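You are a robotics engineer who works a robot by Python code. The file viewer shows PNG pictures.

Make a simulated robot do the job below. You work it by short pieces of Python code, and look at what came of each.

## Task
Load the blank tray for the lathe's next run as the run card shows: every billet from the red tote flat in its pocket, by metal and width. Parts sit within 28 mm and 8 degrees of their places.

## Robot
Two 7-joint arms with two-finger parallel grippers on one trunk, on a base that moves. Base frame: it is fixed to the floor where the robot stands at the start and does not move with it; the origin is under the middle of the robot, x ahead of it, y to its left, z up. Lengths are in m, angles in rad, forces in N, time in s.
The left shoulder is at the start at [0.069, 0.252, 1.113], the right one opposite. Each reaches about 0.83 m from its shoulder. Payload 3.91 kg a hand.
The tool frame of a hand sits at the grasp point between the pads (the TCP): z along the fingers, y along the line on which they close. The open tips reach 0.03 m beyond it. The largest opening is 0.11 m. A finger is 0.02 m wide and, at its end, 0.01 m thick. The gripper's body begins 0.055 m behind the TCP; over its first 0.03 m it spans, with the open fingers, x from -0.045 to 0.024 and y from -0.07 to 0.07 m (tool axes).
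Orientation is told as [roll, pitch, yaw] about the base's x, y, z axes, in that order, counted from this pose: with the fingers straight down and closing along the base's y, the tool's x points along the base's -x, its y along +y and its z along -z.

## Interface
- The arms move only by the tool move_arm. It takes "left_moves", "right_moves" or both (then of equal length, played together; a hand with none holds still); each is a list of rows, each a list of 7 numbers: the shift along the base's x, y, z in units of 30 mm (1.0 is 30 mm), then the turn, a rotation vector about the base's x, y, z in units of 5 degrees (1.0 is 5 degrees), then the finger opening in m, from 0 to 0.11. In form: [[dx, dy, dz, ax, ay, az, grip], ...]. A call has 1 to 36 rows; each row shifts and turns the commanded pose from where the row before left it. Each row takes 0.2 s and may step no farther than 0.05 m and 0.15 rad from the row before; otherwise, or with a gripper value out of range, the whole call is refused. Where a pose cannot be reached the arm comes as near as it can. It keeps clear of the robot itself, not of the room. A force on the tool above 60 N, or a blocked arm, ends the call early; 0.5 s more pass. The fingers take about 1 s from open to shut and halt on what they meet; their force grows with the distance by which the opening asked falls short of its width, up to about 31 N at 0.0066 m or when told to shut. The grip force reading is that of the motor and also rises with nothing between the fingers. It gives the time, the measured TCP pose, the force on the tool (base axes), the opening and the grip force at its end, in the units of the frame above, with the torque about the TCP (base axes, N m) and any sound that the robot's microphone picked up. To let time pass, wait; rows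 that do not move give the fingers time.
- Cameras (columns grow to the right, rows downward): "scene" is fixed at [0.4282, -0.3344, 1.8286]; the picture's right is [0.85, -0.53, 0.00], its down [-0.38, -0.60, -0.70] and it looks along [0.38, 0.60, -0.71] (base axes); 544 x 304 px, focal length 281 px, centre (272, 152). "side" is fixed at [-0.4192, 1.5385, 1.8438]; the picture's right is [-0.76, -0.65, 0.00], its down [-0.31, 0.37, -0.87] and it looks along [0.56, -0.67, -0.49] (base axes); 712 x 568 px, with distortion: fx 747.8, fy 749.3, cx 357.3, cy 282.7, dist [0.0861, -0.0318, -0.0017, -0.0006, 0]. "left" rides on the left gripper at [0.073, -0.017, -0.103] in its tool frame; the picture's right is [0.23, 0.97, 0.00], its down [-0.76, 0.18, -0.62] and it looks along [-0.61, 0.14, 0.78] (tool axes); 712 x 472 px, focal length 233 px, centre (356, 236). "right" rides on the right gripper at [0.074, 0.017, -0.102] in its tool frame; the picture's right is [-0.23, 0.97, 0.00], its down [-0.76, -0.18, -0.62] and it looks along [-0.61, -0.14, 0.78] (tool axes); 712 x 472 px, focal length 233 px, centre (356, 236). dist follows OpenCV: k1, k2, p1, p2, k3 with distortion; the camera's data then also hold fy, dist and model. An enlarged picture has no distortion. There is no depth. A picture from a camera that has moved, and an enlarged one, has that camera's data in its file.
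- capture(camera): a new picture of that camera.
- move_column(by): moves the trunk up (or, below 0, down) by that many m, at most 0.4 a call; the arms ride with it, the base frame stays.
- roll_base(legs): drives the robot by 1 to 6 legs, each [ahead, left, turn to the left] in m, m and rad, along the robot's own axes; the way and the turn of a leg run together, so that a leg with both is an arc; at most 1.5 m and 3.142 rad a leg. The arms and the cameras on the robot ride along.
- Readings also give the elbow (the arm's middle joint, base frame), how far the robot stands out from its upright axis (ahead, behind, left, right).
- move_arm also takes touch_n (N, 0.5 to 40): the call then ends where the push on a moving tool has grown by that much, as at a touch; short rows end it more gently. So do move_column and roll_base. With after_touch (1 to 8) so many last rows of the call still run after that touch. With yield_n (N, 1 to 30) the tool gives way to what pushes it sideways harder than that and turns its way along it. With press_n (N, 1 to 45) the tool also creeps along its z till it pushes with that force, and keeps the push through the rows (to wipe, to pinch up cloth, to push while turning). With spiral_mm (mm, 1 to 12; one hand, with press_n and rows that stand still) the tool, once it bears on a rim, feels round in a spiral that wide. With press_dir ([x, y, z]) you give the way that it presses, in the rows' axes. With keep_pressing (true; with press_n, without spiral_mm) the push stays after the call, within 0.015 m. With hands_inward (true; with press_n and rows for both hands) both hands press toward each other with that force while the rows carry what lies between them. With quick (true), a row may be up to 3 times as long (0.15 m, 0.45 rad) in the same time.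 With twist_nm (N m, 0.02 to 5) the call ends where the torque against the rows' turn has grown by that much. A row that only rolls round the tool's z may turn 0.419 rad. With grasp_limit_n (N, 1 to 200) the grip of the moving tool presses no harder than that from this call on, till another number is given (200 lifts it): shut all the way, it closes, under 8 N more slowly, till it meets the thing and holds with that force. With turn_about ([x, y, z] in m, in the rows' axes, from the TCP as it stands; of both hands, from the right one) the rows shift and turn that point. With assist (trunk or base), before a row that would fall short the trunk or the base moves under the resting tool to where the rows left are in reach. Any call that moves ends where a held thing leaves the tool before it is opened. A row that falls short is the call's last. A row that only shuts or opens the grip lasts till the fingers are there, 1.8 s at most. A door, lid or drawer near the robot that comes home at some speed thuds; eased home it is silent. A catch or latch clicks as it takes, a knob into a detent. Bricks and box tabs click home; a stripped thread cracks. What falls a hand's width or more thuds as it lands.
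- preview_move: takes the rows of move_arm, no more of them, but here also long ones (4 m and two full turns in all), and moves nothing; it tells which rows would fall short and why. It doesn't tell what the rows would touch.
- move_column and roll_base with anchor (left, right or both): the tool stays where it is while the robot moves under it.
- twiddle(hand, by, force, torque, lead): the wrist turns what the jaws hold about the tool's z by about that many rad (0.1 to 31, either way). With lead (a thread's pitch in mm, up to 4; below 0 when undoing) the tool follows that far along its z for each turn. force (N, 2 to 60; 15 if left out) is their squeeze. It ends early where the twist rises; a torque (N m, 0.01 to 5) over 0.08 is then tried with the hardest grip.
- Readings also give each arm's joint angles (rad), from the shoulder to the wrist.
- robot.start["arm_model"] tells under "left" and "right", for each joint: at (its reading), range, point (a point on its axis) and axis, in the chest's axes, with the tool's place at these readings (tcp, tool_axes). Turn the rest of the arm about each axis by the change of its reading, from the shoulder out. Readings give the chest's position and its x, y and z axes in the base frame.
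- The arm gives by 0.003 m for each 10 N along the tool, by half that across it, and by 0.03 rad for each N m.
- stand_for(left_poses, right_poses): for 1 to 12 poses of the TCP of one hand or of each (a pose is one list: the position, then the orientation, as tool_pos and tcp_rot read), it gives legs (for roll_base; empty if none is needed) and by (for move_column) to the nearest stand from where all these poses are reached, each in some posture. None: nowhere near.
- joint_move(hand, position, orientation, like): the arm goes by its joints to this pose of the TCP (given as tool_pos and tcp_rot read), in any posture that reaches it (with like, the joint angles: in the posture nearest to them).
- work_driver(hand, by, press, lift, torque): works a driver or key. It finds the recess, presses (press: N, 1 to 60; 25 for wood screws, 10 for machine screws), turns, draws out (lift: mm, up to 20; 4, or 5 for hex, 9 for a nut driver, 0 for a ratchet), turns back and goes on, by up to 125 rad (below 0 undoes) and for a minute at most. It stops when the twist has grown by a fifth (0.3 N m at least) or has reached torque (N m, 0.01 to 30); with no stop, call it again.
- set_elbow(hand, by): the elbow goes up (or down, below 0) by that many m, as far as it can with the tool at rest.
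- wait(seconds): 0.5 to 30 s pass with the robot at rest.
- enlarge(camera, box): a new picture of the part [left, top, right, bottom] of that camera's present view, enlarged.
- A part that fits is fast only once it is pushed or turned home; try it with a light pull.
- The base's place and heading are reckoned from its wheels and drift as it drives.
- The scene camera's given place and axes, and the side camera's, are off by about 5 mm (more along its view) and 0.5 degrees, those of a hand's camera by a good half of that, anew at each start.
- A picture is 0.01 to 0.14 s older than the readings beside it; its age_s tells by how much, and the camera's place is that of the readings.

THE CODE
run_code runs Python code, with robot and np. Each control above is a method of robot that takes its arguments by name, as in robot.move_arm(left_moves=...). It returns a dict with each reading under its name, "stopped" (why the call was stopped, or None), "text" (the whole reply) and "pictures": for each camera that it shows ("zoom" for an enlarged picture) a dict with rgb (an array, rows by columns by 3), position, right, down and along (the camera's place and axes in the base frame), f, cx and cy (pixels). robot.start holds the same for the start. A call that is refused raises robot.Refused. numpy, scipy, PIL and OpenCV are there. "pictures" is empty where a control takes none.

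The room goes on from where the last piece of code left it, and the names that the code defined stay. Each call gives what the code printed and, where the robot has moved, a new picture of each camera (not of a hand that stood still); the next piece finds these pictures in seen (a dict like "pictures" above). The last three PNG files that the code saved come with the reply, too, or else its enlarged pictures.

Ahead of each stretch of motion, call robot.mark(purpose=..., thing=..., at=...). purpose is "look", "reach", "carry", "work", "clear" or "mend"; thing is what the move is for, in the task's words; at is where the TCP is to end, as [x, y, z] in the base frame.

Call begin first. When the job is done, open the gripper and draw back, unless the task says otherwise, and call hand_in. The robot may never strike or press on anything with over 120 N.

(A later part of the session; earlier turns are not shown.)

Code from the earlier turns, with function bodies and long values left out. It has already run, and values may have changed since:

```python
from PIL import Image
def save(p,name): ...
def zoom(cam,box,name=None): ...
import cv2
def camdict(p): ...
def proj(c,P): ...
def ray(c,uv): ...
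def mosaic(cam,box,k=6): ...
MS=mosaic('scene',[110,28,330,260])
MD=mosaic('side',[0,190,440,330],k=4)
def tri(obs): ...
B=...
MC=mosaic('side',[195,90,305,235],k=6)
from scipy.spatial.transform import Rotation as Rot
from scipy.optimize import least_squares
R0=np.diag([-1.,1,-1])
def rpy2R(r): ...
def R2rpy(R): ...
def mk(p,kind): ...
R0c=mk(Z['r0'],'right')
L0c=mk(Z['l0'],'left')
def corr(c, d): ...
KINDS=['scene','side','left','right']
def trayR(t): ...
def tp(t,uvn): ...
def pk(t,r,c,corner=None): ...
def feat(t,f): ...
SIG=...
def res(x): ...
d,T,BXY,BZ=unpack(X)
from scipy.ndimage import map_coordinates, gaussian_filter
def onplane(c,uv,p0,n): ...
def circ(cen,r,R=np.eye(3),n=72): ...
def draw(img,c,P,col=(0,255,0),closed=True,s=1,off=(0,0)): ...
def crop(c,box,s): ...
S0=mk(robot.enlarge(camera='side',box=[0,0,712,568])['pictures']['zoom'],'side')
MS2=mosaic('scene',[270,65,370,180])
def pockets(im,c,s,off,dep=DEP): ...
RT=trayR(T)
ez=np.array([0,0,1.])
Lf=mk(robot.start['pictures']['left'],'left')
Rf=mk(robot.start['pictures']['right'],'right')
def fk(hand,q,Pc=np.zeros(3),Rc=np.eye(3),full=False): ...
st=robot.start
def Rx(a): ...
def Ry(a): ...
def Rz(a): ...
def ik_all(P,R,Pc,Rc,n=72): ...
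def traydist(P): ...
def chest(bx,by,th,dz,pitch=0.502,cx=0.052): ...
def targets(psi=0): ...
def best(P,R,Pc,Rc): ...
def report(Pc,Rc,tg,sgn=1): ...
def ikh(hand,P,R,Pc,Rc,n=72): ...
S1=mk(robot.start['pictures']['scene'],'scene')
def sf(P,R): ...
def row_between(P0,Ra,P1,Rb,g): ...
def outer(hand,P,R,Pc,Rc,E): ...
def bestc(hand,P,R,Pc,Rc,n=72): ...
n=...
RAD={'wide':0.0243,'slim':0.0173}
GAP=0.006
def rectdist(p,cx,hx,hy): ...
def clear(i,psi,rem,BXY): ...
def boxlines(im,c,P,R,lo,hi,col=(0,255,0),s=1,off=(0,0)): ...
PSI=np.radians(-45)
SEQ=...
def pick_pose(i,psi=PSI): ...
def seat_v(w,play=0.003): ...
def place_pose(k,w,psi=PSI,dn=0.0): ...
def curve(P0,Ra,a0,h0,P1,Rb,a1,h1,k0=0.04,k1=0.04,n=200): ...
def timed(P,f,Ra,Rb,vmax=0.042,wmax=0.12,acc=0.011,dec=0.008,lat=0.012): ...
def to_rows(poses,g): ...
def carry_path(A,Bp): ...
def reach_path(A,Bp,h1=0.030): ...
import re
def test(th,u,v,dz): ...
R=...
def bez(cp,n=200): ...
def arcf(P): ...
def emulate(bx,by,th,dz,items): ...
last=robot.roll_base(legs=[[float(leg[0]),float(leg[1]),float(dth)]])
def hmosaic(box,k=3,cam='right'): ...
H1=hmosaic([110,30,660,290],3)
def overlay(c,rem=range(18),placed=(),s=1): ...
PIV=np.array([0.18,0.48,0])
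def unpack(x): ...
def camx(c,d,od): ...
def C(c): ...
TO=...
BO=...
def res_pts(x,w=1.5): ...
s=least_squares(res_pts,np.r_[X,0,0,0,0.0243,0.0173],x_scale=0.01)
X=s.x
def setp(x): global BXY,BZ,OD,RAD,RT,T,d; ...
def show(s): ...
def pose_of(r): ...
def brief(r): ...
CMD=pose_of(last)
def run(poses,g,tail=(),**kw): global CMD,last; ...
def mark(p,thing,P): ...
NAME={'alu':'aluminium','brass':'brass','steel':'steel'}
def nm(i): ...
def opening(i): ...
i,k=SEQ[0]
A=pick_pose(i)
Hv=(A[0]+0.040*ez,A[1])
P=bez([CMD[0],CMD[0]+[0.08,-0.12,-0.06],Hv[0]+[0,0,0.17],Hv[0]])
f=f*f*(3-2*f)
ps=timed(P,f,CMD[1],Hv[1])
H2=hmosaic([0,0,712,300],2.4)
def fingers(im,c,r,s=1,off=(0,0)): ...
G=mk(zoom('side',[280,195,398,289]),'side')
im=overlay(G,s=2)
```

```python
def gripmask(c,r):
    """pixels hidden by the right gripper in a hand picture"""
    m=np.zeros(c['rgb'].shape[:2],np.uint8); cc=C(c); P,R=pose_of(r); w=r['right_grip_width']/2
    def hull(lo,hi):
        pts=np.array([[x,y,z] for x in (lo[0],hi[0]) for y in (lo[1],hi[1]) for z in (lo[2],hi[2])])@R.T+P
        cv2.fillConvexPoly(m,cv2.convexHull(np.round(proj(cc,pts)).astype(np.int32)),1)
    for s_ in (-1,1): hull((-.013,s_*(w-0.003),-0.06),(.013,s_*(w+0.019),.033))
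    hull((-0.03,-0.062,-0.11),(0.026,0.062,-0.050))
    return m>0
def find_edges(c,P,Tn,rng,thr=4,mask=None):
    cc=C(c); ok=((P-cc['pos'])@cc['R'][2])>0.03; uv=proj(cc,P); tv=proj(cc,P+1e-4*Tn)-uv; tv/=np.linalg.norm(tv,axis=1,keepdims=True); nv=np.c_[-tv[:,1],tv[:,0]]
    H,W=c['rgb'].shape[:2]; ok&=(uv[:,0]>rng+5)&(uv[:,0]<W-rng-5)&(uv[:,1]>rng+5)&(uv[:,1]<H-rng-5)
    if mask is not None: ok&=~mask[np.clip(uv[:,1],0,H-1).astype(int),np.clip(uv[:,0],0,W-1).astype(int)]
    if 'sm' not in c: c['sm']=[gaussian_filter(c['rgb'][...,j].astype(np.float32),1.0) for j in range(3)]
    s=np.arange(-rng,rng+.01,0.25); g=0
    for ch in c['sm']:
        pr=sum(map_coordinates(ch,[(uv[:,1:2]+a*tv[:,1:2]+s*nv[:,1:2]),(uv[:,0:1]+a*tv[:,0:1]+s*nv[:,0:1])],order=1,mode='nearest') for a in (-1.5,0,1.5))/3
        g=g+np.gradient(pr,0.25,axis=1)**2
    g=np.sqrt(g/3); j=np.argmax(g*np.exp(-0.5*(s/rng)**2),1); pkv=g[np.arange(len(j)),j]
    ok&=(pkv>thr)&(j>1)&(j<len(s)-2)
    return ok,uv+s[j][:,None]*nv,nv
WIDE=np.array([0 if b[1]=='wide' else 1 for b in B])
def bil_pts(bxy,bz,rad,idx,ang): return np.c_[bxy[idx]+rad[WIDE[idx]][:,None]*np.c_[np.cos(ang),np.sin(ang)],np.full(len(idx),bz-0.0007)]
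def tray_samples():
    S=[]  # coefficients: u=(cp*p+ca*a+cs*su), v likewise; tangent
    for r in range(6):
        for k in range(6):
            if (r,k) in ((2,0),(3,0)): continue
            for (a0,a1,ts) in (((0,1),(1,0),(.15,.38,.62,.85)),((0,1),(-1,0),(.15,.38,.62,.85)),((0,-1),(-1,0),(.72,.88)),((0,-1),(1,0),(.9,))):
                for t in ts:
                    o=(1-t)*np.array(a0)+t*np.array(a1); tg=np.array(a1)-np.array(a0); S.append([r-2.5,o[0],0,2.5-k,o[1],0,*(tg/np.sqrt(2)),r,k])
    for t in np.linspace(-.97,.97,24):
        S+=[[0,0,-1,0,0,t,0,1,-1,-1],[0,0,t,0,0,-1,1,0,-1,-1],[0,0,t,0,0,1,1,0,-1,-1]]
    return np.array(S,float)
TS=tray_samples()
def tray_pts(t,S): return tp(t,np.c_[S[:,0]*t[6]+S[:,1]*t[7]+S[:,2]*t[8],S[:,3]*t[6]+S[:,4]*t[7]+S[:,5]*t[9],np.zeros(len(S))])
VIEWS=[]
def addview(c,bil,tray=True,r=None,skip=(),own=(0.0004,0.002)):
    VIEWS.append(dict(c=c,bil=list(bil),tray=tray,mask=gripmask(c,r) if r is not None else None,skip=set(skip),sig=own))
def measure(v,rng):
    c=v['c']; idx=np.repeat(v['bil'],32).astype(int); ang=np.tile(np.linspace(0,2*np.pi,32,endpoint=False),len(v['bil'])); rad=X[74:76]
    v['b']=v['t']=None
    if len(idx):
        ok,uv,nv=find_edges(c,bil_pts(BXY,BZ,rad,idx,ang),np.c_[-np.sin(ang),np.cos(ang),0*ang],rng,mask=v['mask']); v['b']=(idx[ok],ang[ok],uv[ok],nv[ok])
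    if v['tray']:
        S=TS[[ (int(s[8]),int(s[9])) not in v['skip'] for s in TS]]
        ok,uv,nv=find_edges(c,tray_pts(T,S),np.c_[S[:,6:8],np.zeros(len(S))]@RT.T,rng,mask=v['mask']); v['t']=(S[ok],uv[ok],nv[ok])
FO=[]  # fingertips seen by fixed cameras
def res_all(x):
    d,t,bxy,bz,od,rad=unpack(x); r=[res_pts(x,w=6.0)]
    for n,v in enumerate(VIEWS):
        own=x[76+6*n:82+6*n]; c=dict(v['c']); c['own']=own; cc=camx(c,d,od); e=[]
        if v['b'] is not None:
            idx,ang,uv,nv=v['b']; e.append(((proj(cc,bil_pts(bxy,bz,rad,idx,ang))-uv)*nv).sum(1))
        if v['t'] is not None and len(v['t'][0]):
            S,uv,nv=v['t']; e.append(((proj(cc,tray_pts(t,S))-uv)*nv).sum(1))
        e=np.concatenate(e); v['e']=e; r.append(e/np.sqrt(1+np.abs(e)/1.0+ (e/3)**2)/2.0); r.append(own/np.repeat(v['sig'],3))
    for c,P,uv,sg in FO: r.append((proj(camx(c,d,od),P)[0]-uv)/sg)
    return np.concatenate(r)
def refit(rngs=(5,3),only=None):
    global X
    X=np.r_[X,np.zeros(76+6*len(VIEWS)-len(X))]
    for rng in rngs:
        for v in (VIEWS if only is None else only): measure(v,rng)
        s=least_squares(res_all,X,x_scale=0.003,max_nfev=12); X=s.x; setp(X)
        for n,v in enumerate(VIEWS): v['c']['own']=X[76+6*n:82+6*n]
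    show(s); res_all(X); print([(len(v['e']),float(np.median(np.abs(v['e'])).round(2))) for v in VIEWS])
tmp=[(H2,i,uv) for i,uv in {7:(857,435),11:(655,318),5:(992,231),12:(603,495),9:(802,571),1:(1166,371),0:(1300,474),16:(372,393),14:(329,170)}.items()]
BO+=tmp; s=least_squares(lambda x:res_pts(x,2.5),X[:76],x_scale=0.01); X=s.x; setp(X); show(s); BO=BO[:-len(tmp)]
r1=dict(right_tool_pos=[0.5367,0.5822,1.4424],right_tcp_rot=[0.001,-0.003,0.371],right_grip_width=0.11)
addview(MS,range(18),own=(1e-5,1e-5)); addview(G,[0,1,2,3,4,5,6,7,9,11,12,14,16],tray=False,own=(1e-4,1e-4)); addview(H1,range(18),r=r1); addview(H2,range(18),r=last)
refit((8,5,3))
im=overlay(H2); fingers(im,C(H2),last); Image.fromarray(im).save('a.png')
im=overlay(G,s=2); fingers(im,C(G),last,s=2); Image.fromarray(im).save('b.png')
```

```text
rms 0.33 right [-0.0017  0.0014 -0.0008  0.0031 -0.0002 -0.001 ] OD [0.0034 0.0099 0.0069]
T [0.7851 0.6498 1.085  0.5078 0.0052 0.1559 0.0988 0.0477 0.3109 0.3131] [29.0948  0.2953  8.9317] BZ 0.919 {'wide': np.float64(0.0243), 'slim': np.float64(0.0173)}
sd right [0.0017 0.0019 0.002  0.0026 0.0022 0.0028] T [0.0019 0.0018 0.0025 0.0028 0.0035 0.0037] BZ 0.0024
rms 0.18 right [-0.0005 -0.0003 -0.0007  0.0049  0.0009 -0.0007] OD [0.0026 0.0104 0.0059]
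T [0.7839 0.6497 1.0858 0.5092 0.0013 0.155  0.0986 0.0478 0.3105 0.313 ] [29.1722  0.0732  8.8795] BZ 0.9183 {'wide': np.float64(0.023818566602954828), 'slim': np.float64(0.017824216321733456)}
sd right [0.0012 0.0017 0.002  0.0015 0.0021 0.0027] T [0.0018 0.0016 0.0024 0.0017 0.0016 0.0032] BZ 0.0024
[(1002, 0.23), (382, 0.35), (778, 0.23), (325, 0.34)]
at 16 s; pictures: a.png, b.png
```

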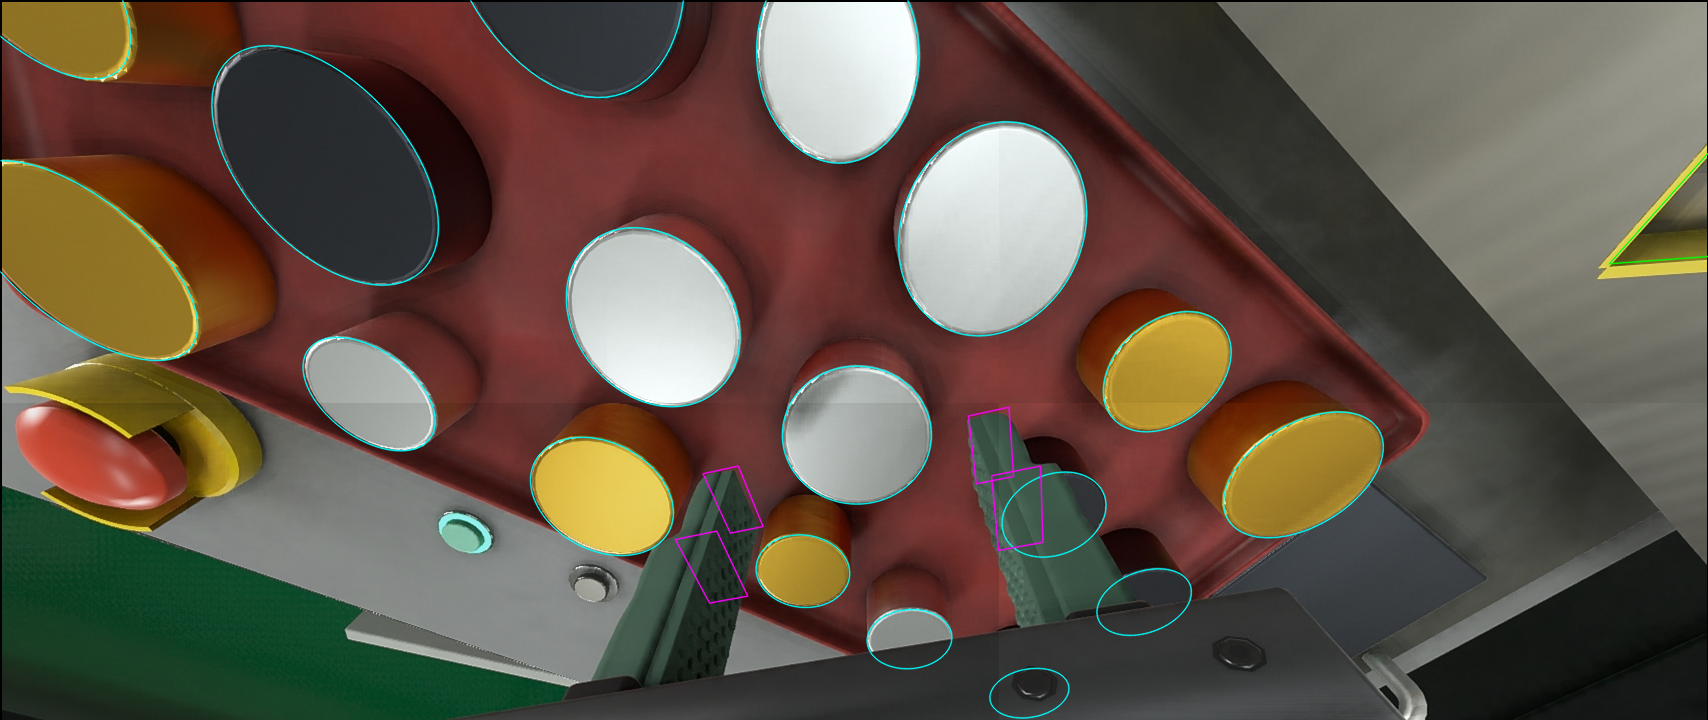

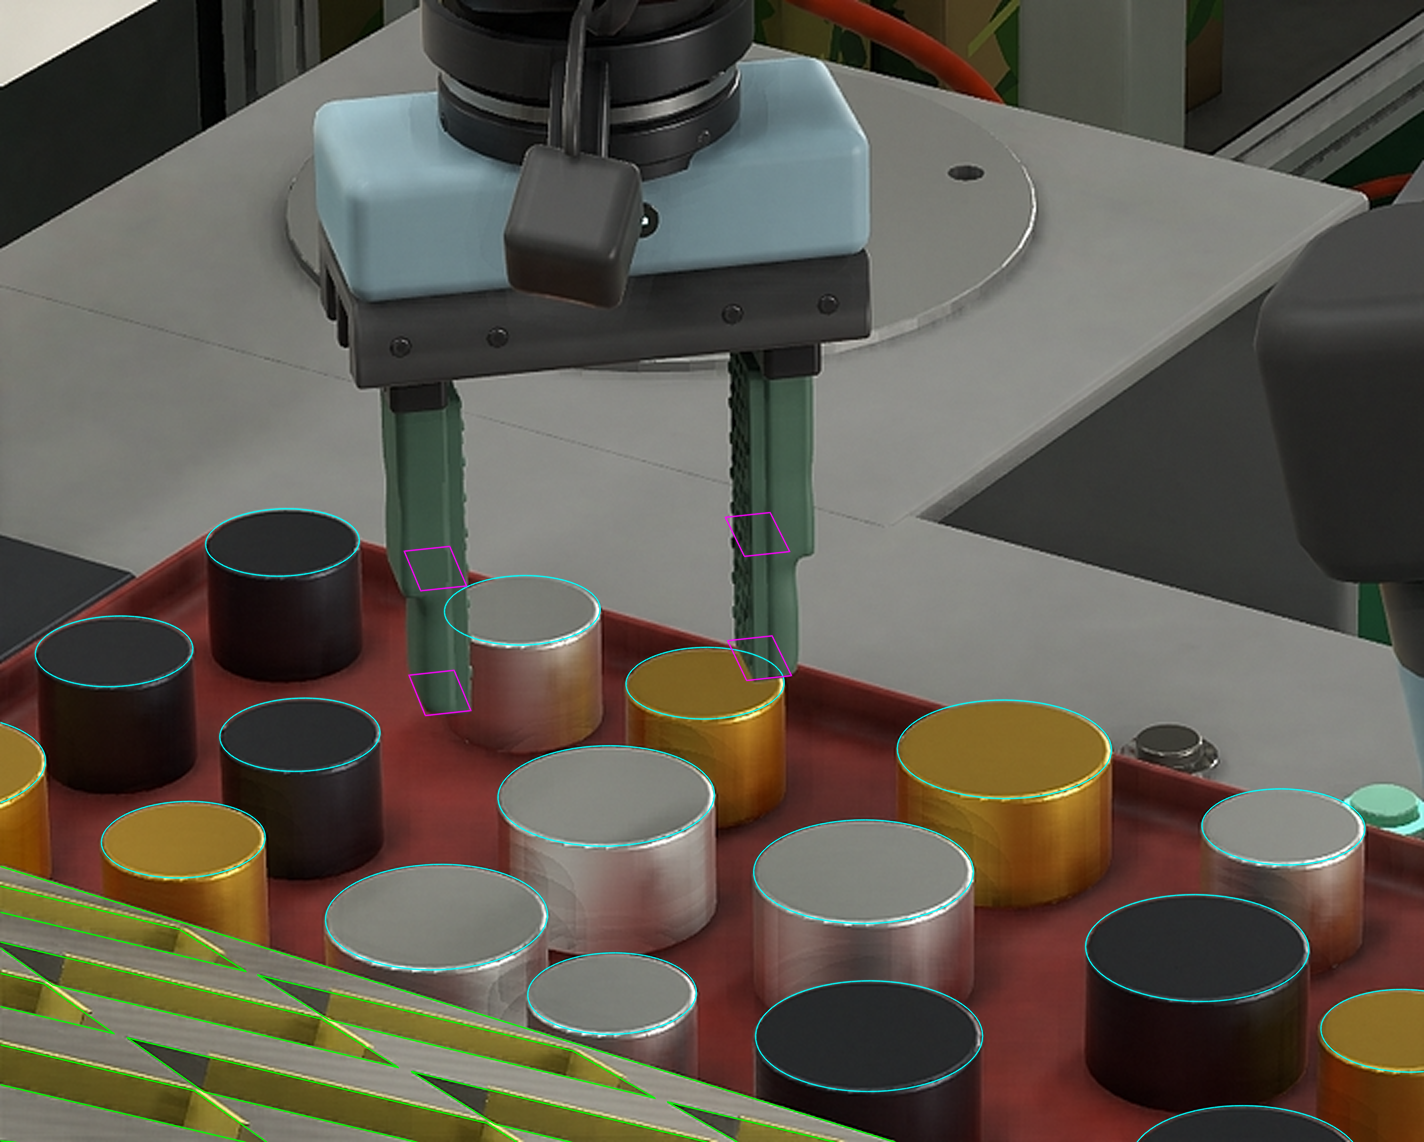

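```python
def scan(c,Pfun,Tn,vals):
    cc=C(c); out=[]
    if 'sm' not in c: c['sm']=[gaussian_filter(c['rgb'][...,j].astype(np.float32),1.0) for j in range(3)]
    pr=[]
    for x in vals:
        uv=proj(cc,Pfun(x)); pr.append([map_coordinates(ch,[uv[:,1],uv[:,0]],order=1,mode='nearest') for ch in c['sm']])
    pr=np.array(pr); g=np.sqrt((np.gradient(pr,axis=0)**2).sum(1)).mean(1); return g
hs=np.arange(0.018,0.032,0.00025)
for c,ids in ((H2,(14,17,0,1,12)),(G,(3,2,4,14,12))):
    for i in ids:
        a0=np.arctan2(*(C(c)['pos'][:2]-BXY[i])[::-1]); ang=a0+np.linspace(-.6,.6,25)
        g=scan(c,lambda h:np.c_[BXY[i]+RAD[B[i][1]]*np.c_[np.cos(ang),np.sin(ang)],np.full(25,BZ-h)],None,hs); print('height',i,hs[g.argmax()].round(4),end='; ')
print()
ds=np.arange(0.006,0.02,0.00025)
for c,ks,(e0,e1) in ((H1,[(0,5),(0,4),(0,3),(1,4),(1,3)],'LB'),(H1,[(0,5),(0,4),(0,3)],'LF'),(L0c,[(0,5),(0,4)],'LB'),(MS,[(0,0),(0,1),(1,0),(4,0),(5,0),(0,2)],'HB')):
    for k in ks:
        t=np.linspace(.3,.6,12)[:,None]; E=(1-t)*pk(T,*k,e0)+t*pk(T,*k,e1)
        g=scan(c,lambda h:tp(T,E-[0,0,h]),None,ds); print('depth',k,ds[g.argmax()].round(4),end='; ')
    print()
```

```text
height 14 0.0268; height 17 0.0275; height 0 0.027; height 1 0.027; height 12 0.0278; height 3 0.0275; height 2 0.0275; height 4 0.0275; height 14 0.0273; height 12 0.0268; 
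depth (0, 5) 0.0145; depth (0, 4) 0.0158; depth (0, 3) 0.014; depth (1, 4) 0.0133; depth (1, 3) 0.0135; 
depth (0, 5) 0.017; depth (0, 4) 0.0185; depth (0, 3) 0.0195; 
depth (0, 5) 0.009; depth (0, 4) 0.01; 
depth (0, 0) 0.0148; depth (0, 1) 0.0148; depth (1, 0) 0.0123; depth (4, 0) 0.0183; depth (5, 0) 0.0168; depth (0, 2) 0.0138;
at 16 s; pictures: none, as the robot has not moved
```

```python
def profile(c,k,e,ds):
    t=np.linspace(.2,.5,12)[:,None]; E=(1-t)*pk(T,*k,e[0])+t*pk(T,*k,e[1]); out=[]
    for h in ds:
        uv=proj(C(c),tp(T,E-[0,0,h])); out.append([map_coordinates(c['rgb'][...,j].astype(float),[uv[:,1],uv[:,0]],order=1).mean() for j in range(3)])
    o=np.array(out); return (1-o[:,2]/o[:,0])
ds=np.arange(0.006,0.0181,0.001); print(ds*1000)
for c,k,e in ((H1,(0,5),'LB'),(H1,(0,4),'LB'),(H1,(0,5),'LF'),(H1,(1,4),'LB'),(H1,(2,4),'LB'),(L0c,(0,5),'LB'),(L0c,(0,4),'LB')):
    print(k,e,profile(c,k,e,ds).round(2))
p=mk(zoom('right',[640,40,712,130]),'right'); p['own']=H2['own']; im=p['rgb'].copy()
for k in ((2,5),(3,5)):
    for h,col in ((0,(0,255,0)),(0.012,(255,0,0)),(0.014,(0,0,255))): draw(im,C(p),tp(T,np.array([pk(T,*k,x) for x in 'BLF'])-[0,0,h]),col,closed=False)
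Image.fromarray(im).save('a.png')
```

```text
[ 6.  7.  8.  9. 10. 11. 12. 13. 14. 15. 16. 17. 18.]
(0, 5) LB [0.65 0.65 0.62 0.56 0.52 0.44 0.3  0.21 0.16 0.13 0.1  0.08 0.06]
(0, 4) LB [0.69 0.69 0.66 0.59 0.51 0.4  0.28 0.23 0.19 0.16 0.13 0.11 0.1 ]
(0, 5) LF [0.63 0.62 0.6  0.55 0.48 0.4  0.3  0.27 0.25 0.21 0.17 0.12 0.08]
(1, 4) LB [0.71 0.72 0.69 0.61 0.54 0.43 0.31 0.26 0.23 0.22 0.2  0.19 0.19]
(2, 4) LB [0.71 0.7  0.66 0.57 0.48 0.35 0.26 0.22 0.21 0.21 0.2  0.2  0.2 ]
(0, 5) LB [0.71 0.69 0.64 0.58 0.52 0.44 0.36 0.33 0.32 0.31 0.31 0.31 0.31]
(0, 4) LB [0.72 0.71 0.68 0.63 0.6  0.58 0.48 0.4  0.36 0.35 0.34 0.34 0.33]
at 16 s; pictures: a.png
```

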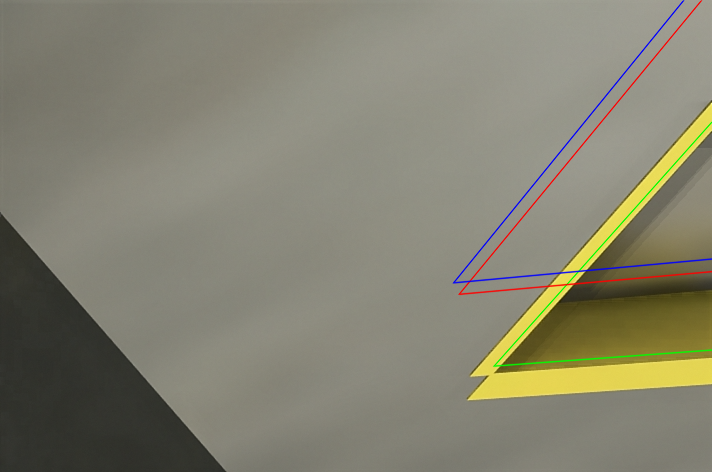

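```python
HB=0.028; DEP=0.012; GD=0.012; RAD={'wide':0.024,'slim':0.018}
def line(A,Bp,**kw):
    P=A[0]+np.linspace(0,1,60)[:,None]*(Bp[0]-A[0]); return timed(P,np.linspace(0,1,60),A[1],Bp[1],**kw)
i,k=SEQ[0]; A=pick_pose(i); CMD=pose_of(last)
mark('reach',nm(i),A[0])
run(line(CMD,A),opening(i),tail=[opening(i),0.0]);
H3=hmosaic([0,0,712,300],2.4); r3=last
im=overlay(H3); fingers(im,C(H3),last); Image.fromarray(im).save('a.png')
G3=mk(zoom('side',[280,215,378,293]),'side'); G3['pre']=True
im=overlay(G3); fingers(im,C(G3),last); Image.fromarray(im).save('b.png')
```

```text
t 18.0 stop None pos [0.7795 0.2505 0.9369] F [-0.3, -0.5, 0.4] w 0.0469 gf 30.3 q [ 1.96  1.08 -2.1   1.62 -1.52  1.16 -1.64] elbow [0.57 0.05 1.24]
    rows 7 measured - aim (mm) [ 0.3 -1.4  0.6] rad [ 0.003 -0.007  0.003]
at 18 s; pictures: scene, right, side, a.png, b.png
```

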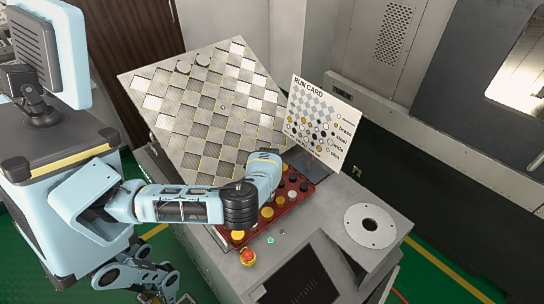

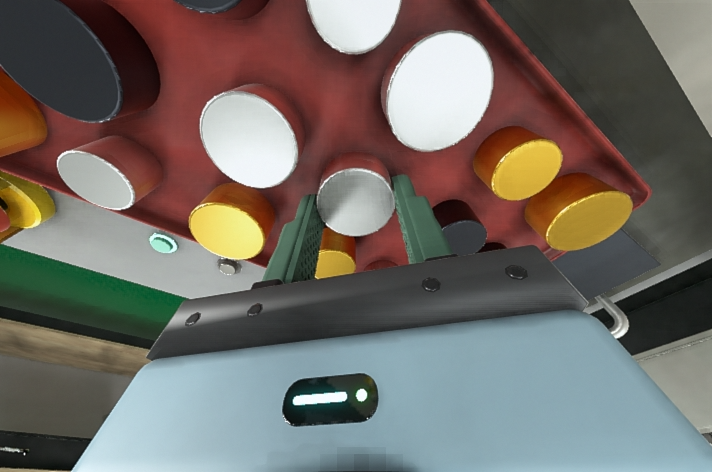

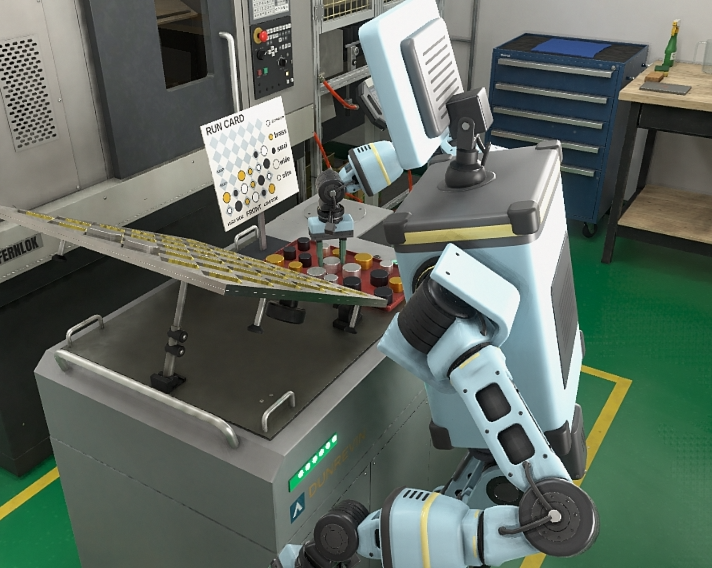

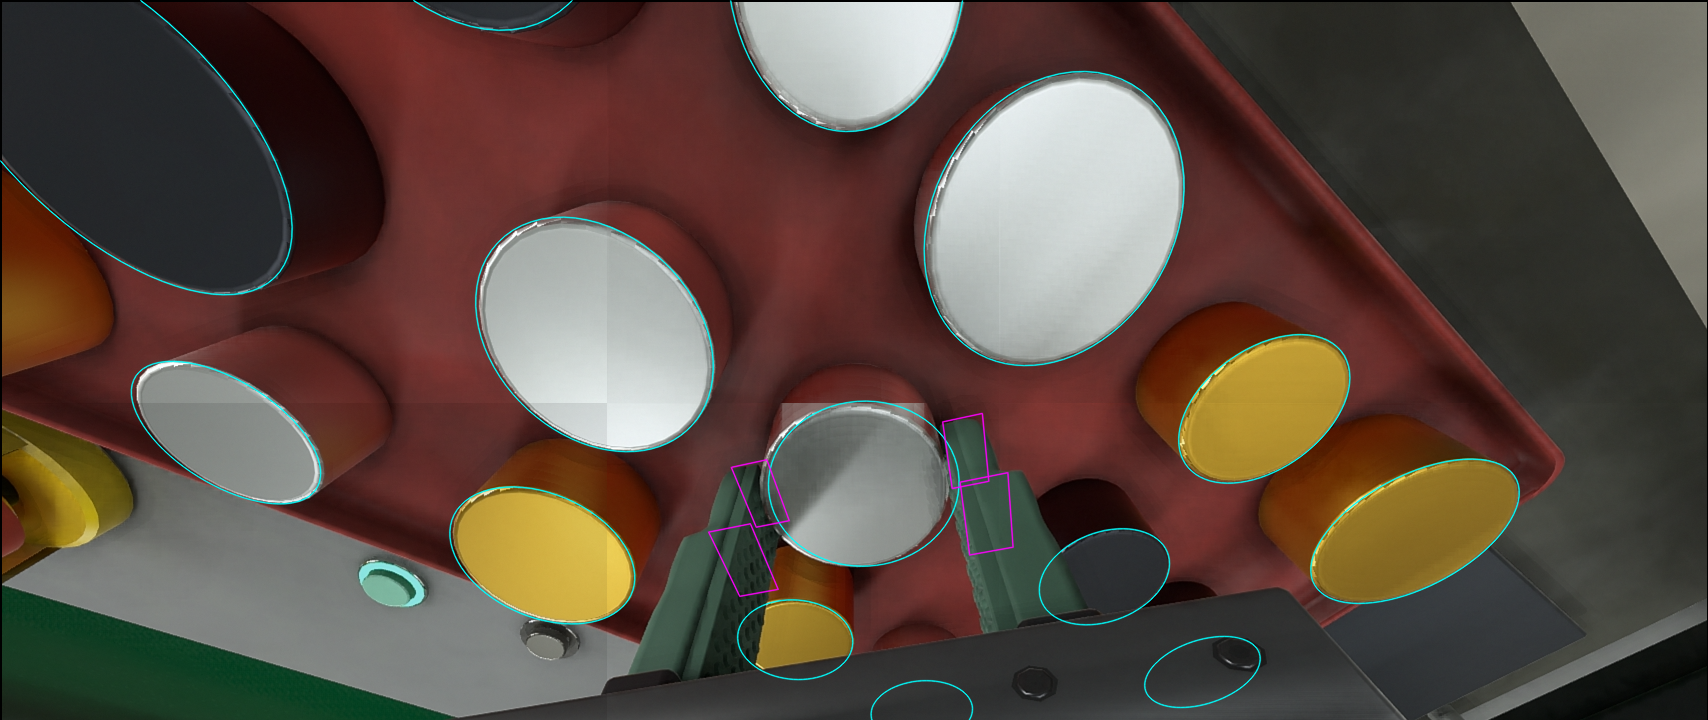

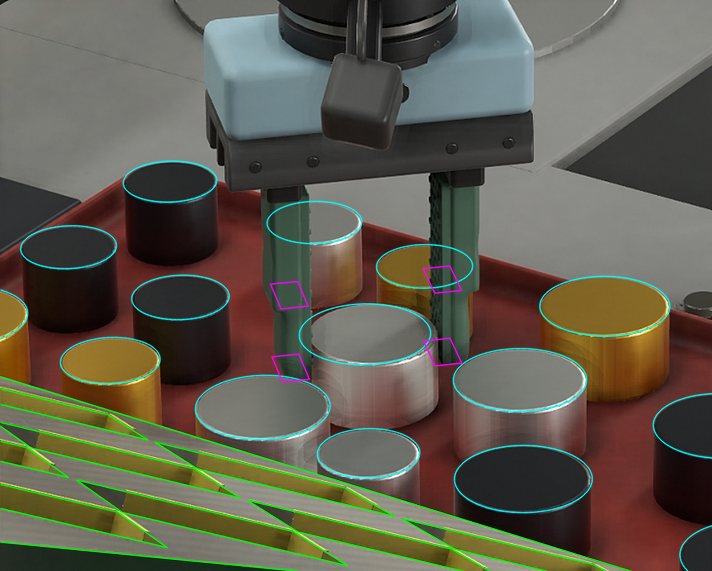

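```python
CMD=(A[0]+np.array([-0.0002,-0.0014,0.0004]),Rot.from_rotvec([0.002,-0.0075,0.003]).as_matrix()@A[1])
def carry_path(A,Bp,h1=0.028):
    n=trayR(T)[:,2]; D=np.linalg.norm(Bp[0]-A[0])
    return timed(*curve(A[0],A[1],ez,0.040,Bp[0],Bp[1],n,h1,k0=0.04+0.10*D,k1=0.025+0.06*D),A[1],Bp[1])
def load_clear(ps,i,rem,skip_end=0.0):
    """least gap of the held billet's bottom rim over the tray's filled height and the tote's billets"""
    out=[]
    for P,R in ps:
        rim=circ(P+R[:,2]*(0.03-GD+HB),RAD[B[i][1]],R,16); l=(rim-T[:3])@RT
        over=(np.abs(l[:,0])<T[8]+.003)&(np.abs(l[:,1])<T[9]+.003)
        gt=l[over,2].min() if over.any() else 9
        gb=min([max(np.linalg.norm(rim[:,:2]-BXY[j],axis=1).min()-RAD[B[j][1]],rim[:,2].min()-BZ) for j in rem if j!=i]+[9])
        out.append((round(gt*1000),round(gb*1000)))
    return out
REM=list(range(18)); PLACED={}
Bp=place_pose(k,B[i][1],dn=0.020); ps=carry_path(CMD,Bp,h1=0.010); print(load_clear(ps,i,REM))
mark('carry',nm(i),place_pose(k,B[i][1])[0])
run(ps,0.0); REM.remove(i)
H4=hmosaic([0,0,712,300],2.4); r4=last
im=overlay(H4,REM); fingers(im,C(H4),last); Image.fromarray(im).save('a.png')
```

```text
[(9000, 16), (9000, 16), (9000, 16), (9000, 16), (9000, 33), (9000, 48), (9000, 59), (59, 64), (49, 64), (36, 59), (23, 51), (12, 55), (8, 57)]
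t 20.7 stop None pos [0.8697 0.4099 1.0061] F [-0.2, 0.3, -1.6] w 0.0469 gf 30.5 q [ 1.8   0.72 -1.78  1.   -0.97  1.18 -2.01] elbow [0.62 0.16 1.23]
    rows 12 measured - aim (mm) [-1.3 -1.1 -2.3] rad [-0.002  0.004 -0.   ]
at 21 s; pictures: scene, right, side, a.png
```

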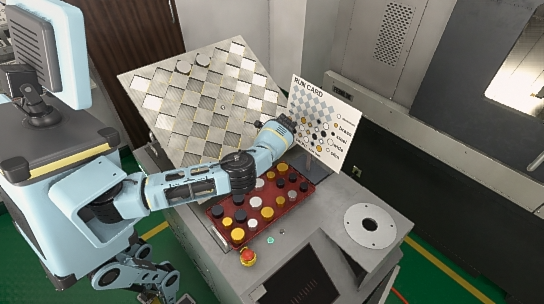

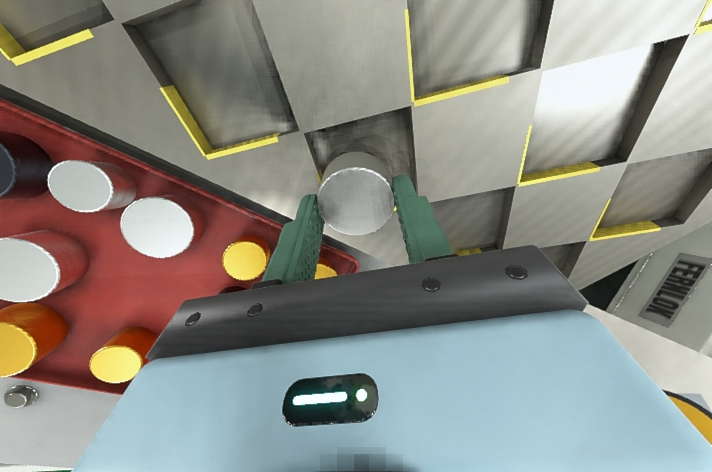

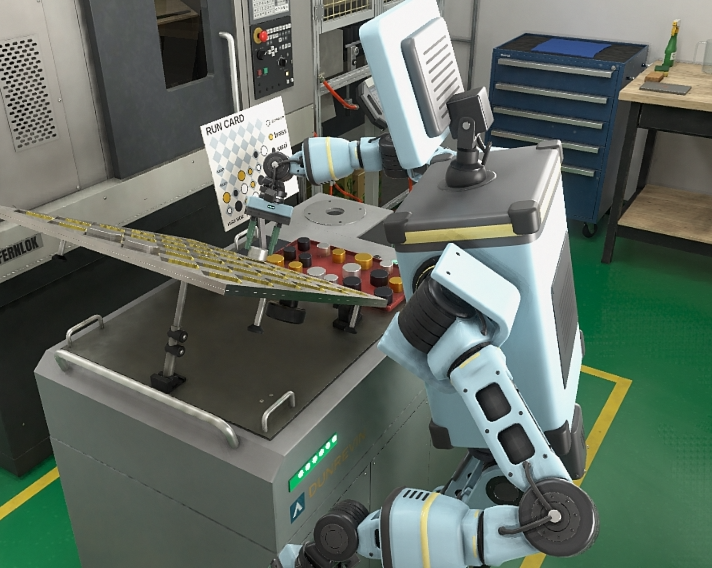

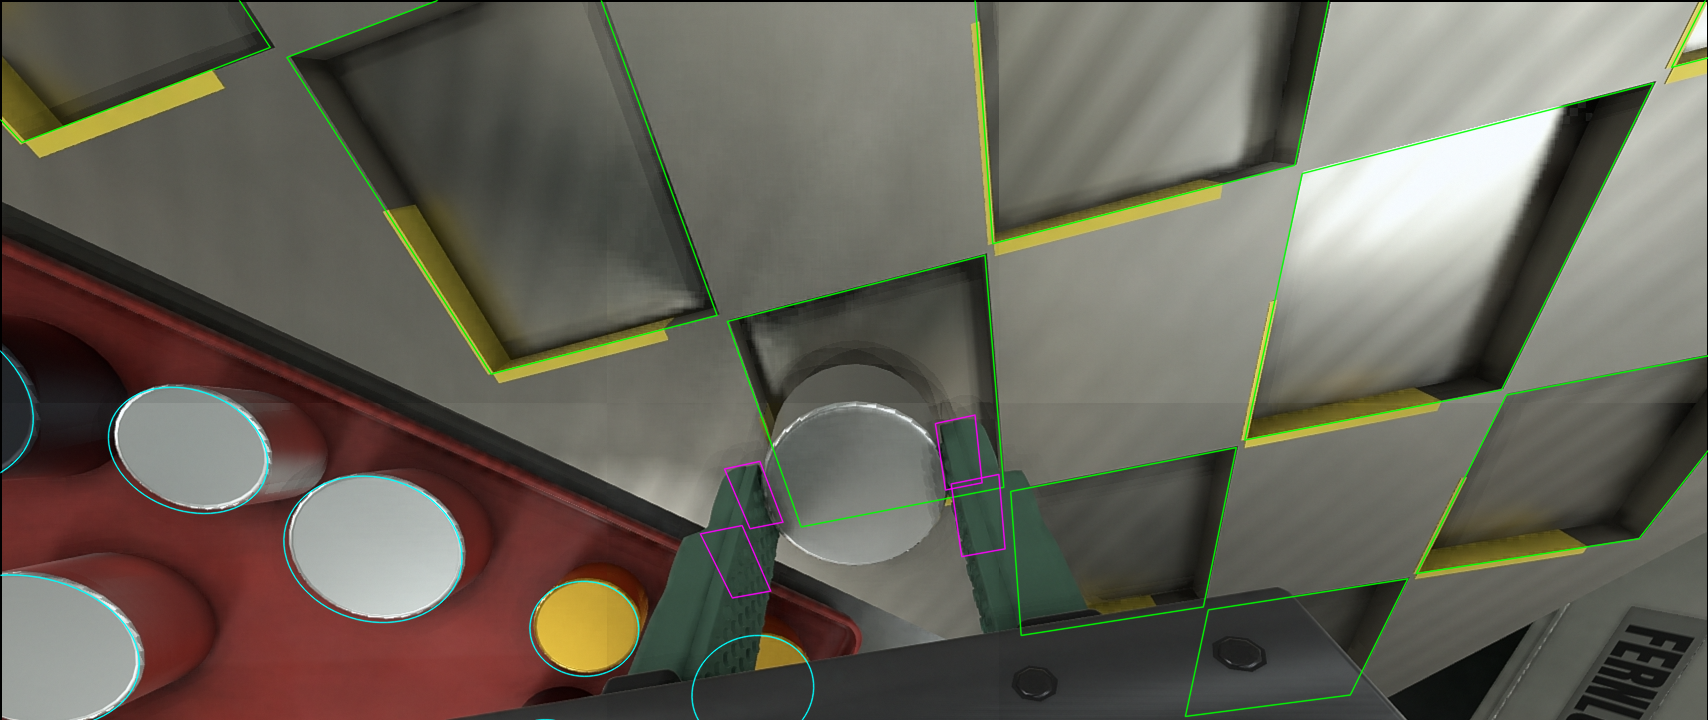

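```python
rc=robot.capture(camera='right'); print(rc['text'][:600])
c0=camdict(robot.start['pictures']['right']); P0_,R0_=np.array(st['right_tool_pos']),rpy2R(st['right_tcp_rot'])
CT=R0_.T@(c0['pos']-P0_); CR=c0['R']@R0_; print(CT)
def tool_from(c):
    R=c['R'].T@CR; u,_,vt=np.linalg.svd(R); R=u@vt; return c['pos']-R@CT,R
for H,r in ((H1,r1),(H3,r3),(H4,r4),(camdict(r4['pictures']['right']),r4)):
    P,R=tool_from(H); m=pose_of(r); print((P-m[0])*1000,Rot.from_matrix(R@m[1].T).as_rotvec())
print('aim',CMD[0],tool_from(H4)[0])
addview(H3,[j for j in REM],r=r3); addview(H4,[5,6,11,1],r=r4,skip=[(3,5),(4,5),(5,5)]); refit((5,3),only=VIEWS[-2:]); RAD={'wide':0.024,'slim':0.018}
def fit_disc(c,P,R,rad,rngs=(10,5,3),mask=None,tilt=False):
    """top rim of a billet: centre (3) and, if asked, its tilt"""
    p=np.zeros(5); ang=np.linspace(0,2*np.pi,72,endpoint=False)
    def pts(p,a): return P+R@p[:3]+np.c_[(rad-.0002)*np.cos(a),(rad-.0002)*np.sin(a),0*a-0.0007]@(R@Rot.from_rotvec([p[3],p[4],0]).as_matrix()).T
    for rng in rngs:
        ok,uv,nv=find_edges(c,pts(p,ang),np.c_[-np.sin(ang),np.cos(ang),0*ang]@R.T,rng,thr=2,mask=mask)
        f=lambda p:np.r_[((proj(C(c),pts(p,ang[ok]))-uv[ok])*nv[ok]).sum(1),p[:3]/0.01,p[3:]/(0.3 if tilt else 0.001)]
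        s=least_squares(f,p,loss='soft_l1',x_scale=0.002); p=s.x
    return p,np.median(np.abs(s.fun[:-5])),ok.sum()
P,R=tool_from(H4); Rb=R@R0; p,e,n=fit_disc(H4,P+R[:,2]*(0.03-GD),Rb,0.024); top=P+R[:,2]*(0.03-GD)+Rb@p[:3]
print('in hand',p*1000,e,n,'in pocket (mm)',((top-T[:3])@RT-pk(T,*k))*1000,'seat',seat_v('wide',0))
```

```text
taken
[ 0.0739  0.0165 -0.1027]
Traceback (most recent call last):
  File "code34", line 6, in <module>
    for H,r in ((H1,r1),(H3,r3),(H4,r4),(camdict(r4['pictures']['right']),r4)):
                                                 ~~~~~~~~~~~~~~^^^^^^^^^
KeyError: 'right'
at 21 s; pictures: none, as the robot has not moved
```

```python
for H,r in ((H1,r1),(H3,r3),(H4,r4),(camdict(seen['right']),r4)):
    P,R=tool_from(H); m=pose_of(r); print((P-m[0])*1000,Rot.from_matrix(R@m[1].T).as_rotvec())
print('aim',CMD[0],tool_from(H4)[0])
addview(H3,[j for j in REM],r=r3); addview(H4,[5,6,11,1],r=r4,skip=[(3,5),(4,5),(5,5)]); refit((5,3),only=VIEWS[-2:]); RAD={'wide':0.024,'slim':0.018}
def fit_disc(c,P,R,rad,rngs=(10,5,3),mask=None,tilt=False):
    """top rim of a billet: centre (3) and, if asked, its tilt"""
    p=np.zeros(5); ang=np.linspace(0,2*np.pi,72,endpoint=False)
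    def pts(p,a): return P+R@p[:3]+np.c_[(rad-.0002)*np.cos(a),(rad-.0002)*np.sin(a),0*a-0.0007]@(R@Rot.from_rotvec([p[3],p[4],0]).as_matrix()).T
    for rng in rngs:
        ok,uv,nv=find_edges(c,pts(p,ang),np.c_[-np.sin(ang),np.cos(ang),0*ang]@R.T,rng,thr=2,mask=mask)
        f=lambda p:np.r_[((proj(C(c),pts(p,ang[ok]))-uv[ok])*nv[ok]).sum(1),p[:3]/0.01,p[3:]/(0.3 if tilt else 0.001)]
        s=least_squares(f,p,loss='soft_l1',x_scale=0.002); p=s.x
    return p,np.median(np.abs(s.fun[:-5])),ok.sum()
P,R=tool_from(H4); Rb=R@R0; p,e,n=fit_disc(H4,P+R[:,2]*(0.03-GD),Rb,0.024); top=P+R[:,2]*(0.03-GD)+Rb@p[:3]
print('in hand',p*1000,e,n,'in pocket (mm)',((top-T[:3])@RT-pk(T,*k))*1000,'seat',seat_v('wide',0))
```

```text
[0.2731 1.2321 1.024 ] [-0.0011 -0.0004 -0.0023]
[ 0.3072 -0.9047  0.5876] [ 0.001  -0.0009  0.0011]
[1.5671 0.3465 0.4252] [0.0012 0.0009 0.0003]
[1.5671 0.3465 0.4252] [0.0012 0.0009 0.0003]
aim [0.871  0.411  1.0084] [0.8713 0.4102 1.0065]
rms 0.19 right [-0.0003 -0.0002 -0.0014  0.005   0.0007  0.0002] OD [0.003  0.0102 0.0067]
T [0.7836 0.6503 1.0864 0.5093 0.001  0.1559 0.0986 0.0479 0.3105 0.3129] [29.1812  0.0579  8.9352] BZ 0.919 {'wide': np.float64(0.023827072934578548), 'slim': np.float64(0.017839739623401175)}
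sd right [0.001  0.0009 0.0012 0.0013 0.0014 0.0019] T [0.0013 0.001  0.0013 0.0016 0.0013 0.0019] BZ 0.0013
[(1002, 0.22), (382, 0.34), (778, 0.22), (325, 0.35), (222, 0.36), (130, 0.33)]
in hand [-0.4295 -1.2385 -3.0139 -0.1986  0.0119] 0.4930358557846205 70 in pocket (mm) [ -1.1972 -11.9119  31.5315] seat -0.013239800837944175
at 21 s; pictures: none, as the robot has not moved
```

```python
PLAY=0.005
def seat_v(w,play=None): return -(T[7]-np.sqrt(2)*(RAD[w]+(PLAY if play is None else play)))
def ntray(P,k): return ((P-T[:3])@RT-pk(T,*k))*1000
Bp=place_pose(k,B[i][1]); n=RT[:,2]; off=CMD[0]-Bp[0]; lat=off-(off@n)*n; print(off@n,lat)
hs=[0.0165,0.012,0.008,0.005,0.003,0.0015,0,-0.0015,-0.003,-0.0045]
ps=[CMD]+[(Bp[0]+h*n+lat*(0.4 if j==0 else 0),Bp[1]) for j,h in enumerate(hs)]
mark('carry',nm(i),Bp[0])
r=run(ps,0.0,touch_n=3.0); print(ntray(pose_of(r)[0],k),'nominal',ntray(Bp[0],k),'F.n',np.array(r['right_force'])@RT)
H5=hmosaic([230,100,480,280],3); im=overlay(H5,REM,s=1); Image.fromarray(im).save('a.png'); print(ntray(tool_from(H5)[0],k))
G5=mk(zoom('side',[215,205,333,299],'b'),'side')
```

```text
0.01981429780626127 [ 0.0003 -0.0025 -0.0014]
t 22.6 stop stopped in row 7 (right hand): the force on the tool changed by as much as was asked; the commanded pose now lies on the row's line, as far along as the tool got pos [0.8701 0.421  0.9972] F [-0.1, -1.2, 0.5] w 0.0469 gf 30.7 q [ 1.78  0.7  -1.78  0.99 -0.98  1.16 -2.01] elbow [0.63 0.17 1.22]
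    ["stopped in row 7 (right hand): the force on the tool changed by as much as was asked; the commanded pose now lies on the row's line, as far along as the tool got"]
    rows 10 measured - aim (mm) [ 1.3 -4.2  8.6] rad [-0.     0.004 -0.   ]
[ 0.5922 -6.452  39.1315] nominal [-0.     -6.8687 34.    ] F.n [-0.2857 -0.7778  1.0067]
[ 1.8782 -7.0442 38.5537]
at 23 s; pictures: scene, right, side, a.png, b.png
```

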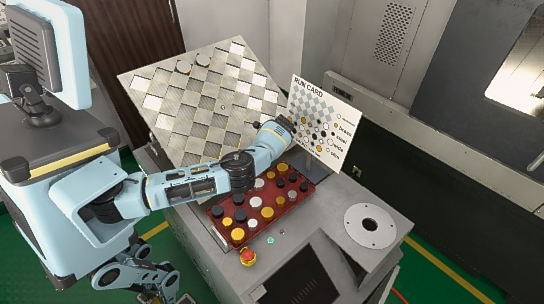

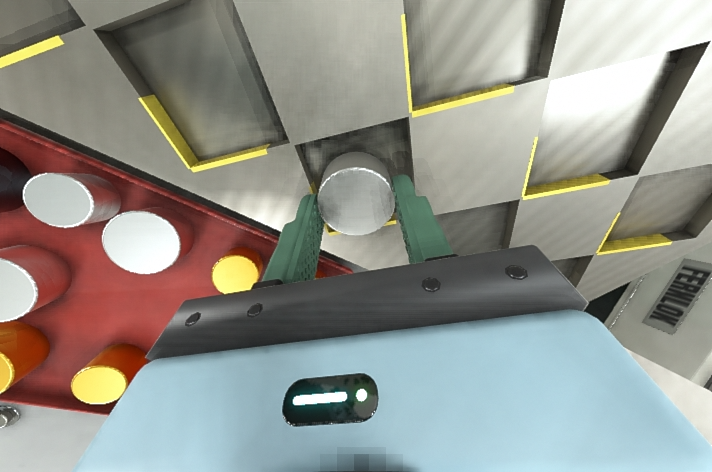

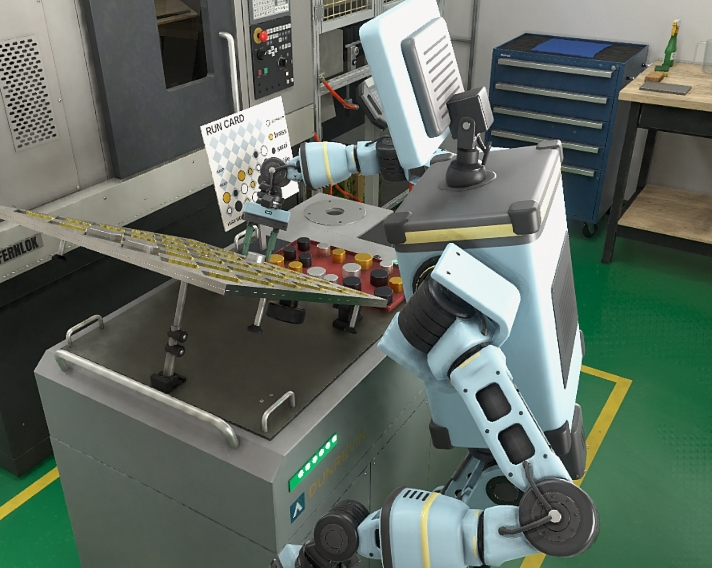

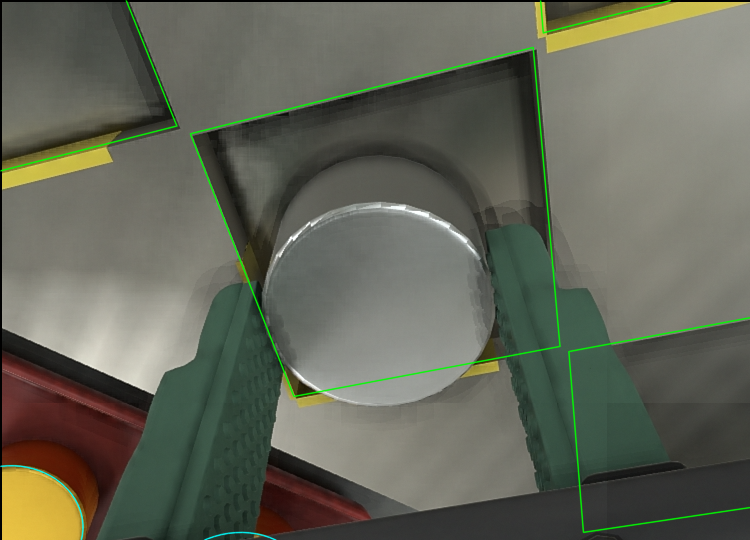

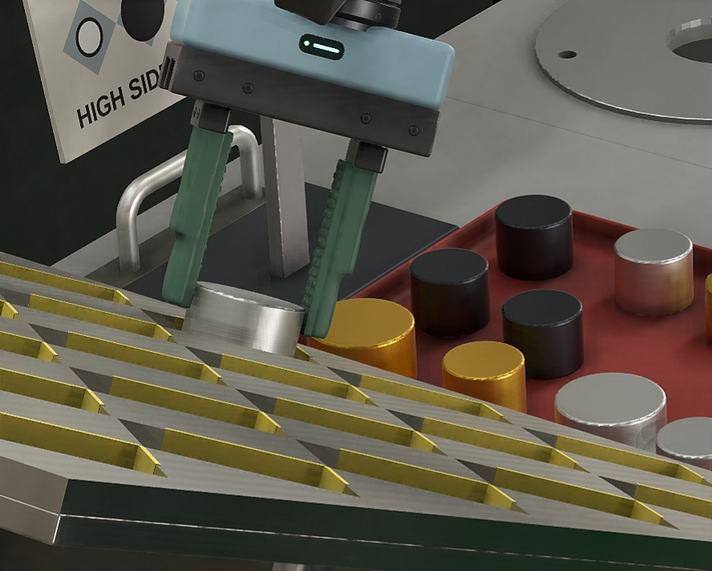

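```python
CMD=(Bp[0]+0.0045*n,Bp[1]); PLACED[k]=i
HB=0.0295; DEP=0.009; GD=0.015
def release_and_reach(i_old,i_new):
    A=pick_pose(i_new); ps=reach_path(CMD,A,h1=0.032); n=RT[:,2]
    h=np.array([(p-CMD[0])@n for p,_ in ps[1:]]); j0=int(np.argmax(h>0.022))+1
    g=np.array([opening(i_old) if j<=j0 else opening(i_new) for j in range(len(ps)-1)])
    if opening(i_new)>opening(i_old): g[1:]=opening(i_new)
    ps=[CMD]+ps; g=np.r_[opening(i_old),g]
    # fingertips over the tray's filled height on the way
    gaps=[]
    for P,R in ps:
        tips=P+np.array([[x,y,0.03] for x in (-.01,.01) for y in (-.04,.04)])@R.T; l=(tips-T[:3])@RT; o=(np.abs(l[:,0])<T[8])&(np.abs(l[:,1])<T[9])
        gaps.append(round(1000*l[o,2].min()) if o.any() else None)
    print('tips over tray',gaps,'side room',round(1000*clear(i_new,PSI,REM,BXY)))
    mark('reach',nm(i_new),A[0])
    return run(ps,g,tail=[opening(i_new),0.0])
YAW0=T[5]; U=np.array([np.cos(YAW0),np.sin(YAW0)]); V=np.array([-U[1],U[0]])
mark('clear',nm(i),CMD[0]+0.03*n)
last=robot.move_arm(right_moves=[[0,0,0,0,0,0,opening(i)]]); brief(last)
def reach(i_old,i_new):
    A=pick_pose(i_new); ps=reach_path(CMD,A,h1=0.032); n=RT[:,2]
    h=np.array([(p-CMD[0])@n for p,_ in ps[1:]]); j0=int(np.argmax(h>0.022))
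    g=np.array([opening(i_old) if j<=j0 else opening(i_new) for j in range(len(ps)-1)])
    gaps=[]
    for P,R in ps:
        tips=P+np.array([[x,y,0.03] for x in (-.01,.01) for y in (-.04,.04)])@R.T; l=(tips-T[:3])@RT; o=(np.abs(l[:,0])<T[8])&(np.abs(l[:,1])<T[9])
        gaps.append(round(1000*l[o,2].min()) if o.any() else None)
    print('tips over tray',gaps,'side room',round(1000*clear(i_new,PSI,REM,BXY)))
    mark('reach',nm(i_new),A[0])
    return run(ps,g,tail=[opening(i_new),0.0])
H6=hmosaic([230,100,480,280],3); Image.fromarray(overlay(H6,REM)).save('a.png')
print([ (np.round(p,3)) for p,_ in reach_path(CMD,pick_pose(3),h1=0.032)])
```

```text
t 23.1 stop None pos [0.869  0.4194 0.9972] F [-0.5, 0.9, -0.4] w 0.06 gf 0.2 q [ 1.78  0.7  -1.78  0.99 -0.98  1.16 -2.  ] elbow [0.63 0.17 1.22]
[array([0.87 , 0.421, 0.996]), array([0.87 , 0.418, 1.001]), array([0.871, 0.412, 1.013]), array([0.874, 0.399, 1.022]), array([0.88 , 0.373, 1.027]), array([0.889, 0.337, 1.027]), array([0.899, 0.298, 1.022]), array([0.908, 0.261, 1.013]), array([0.916, 0.233, 1.   ]), array([0.92 , 0.214, 0.984]), array([0.922, 0.208, 0.967]), array([0.922, 0.208, 0.949]), array([0.922, 0.208, 0.938]), array([0.922, 0.208, 0.934])]
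at 23 s; pictures: scene, right, side, a.png
```

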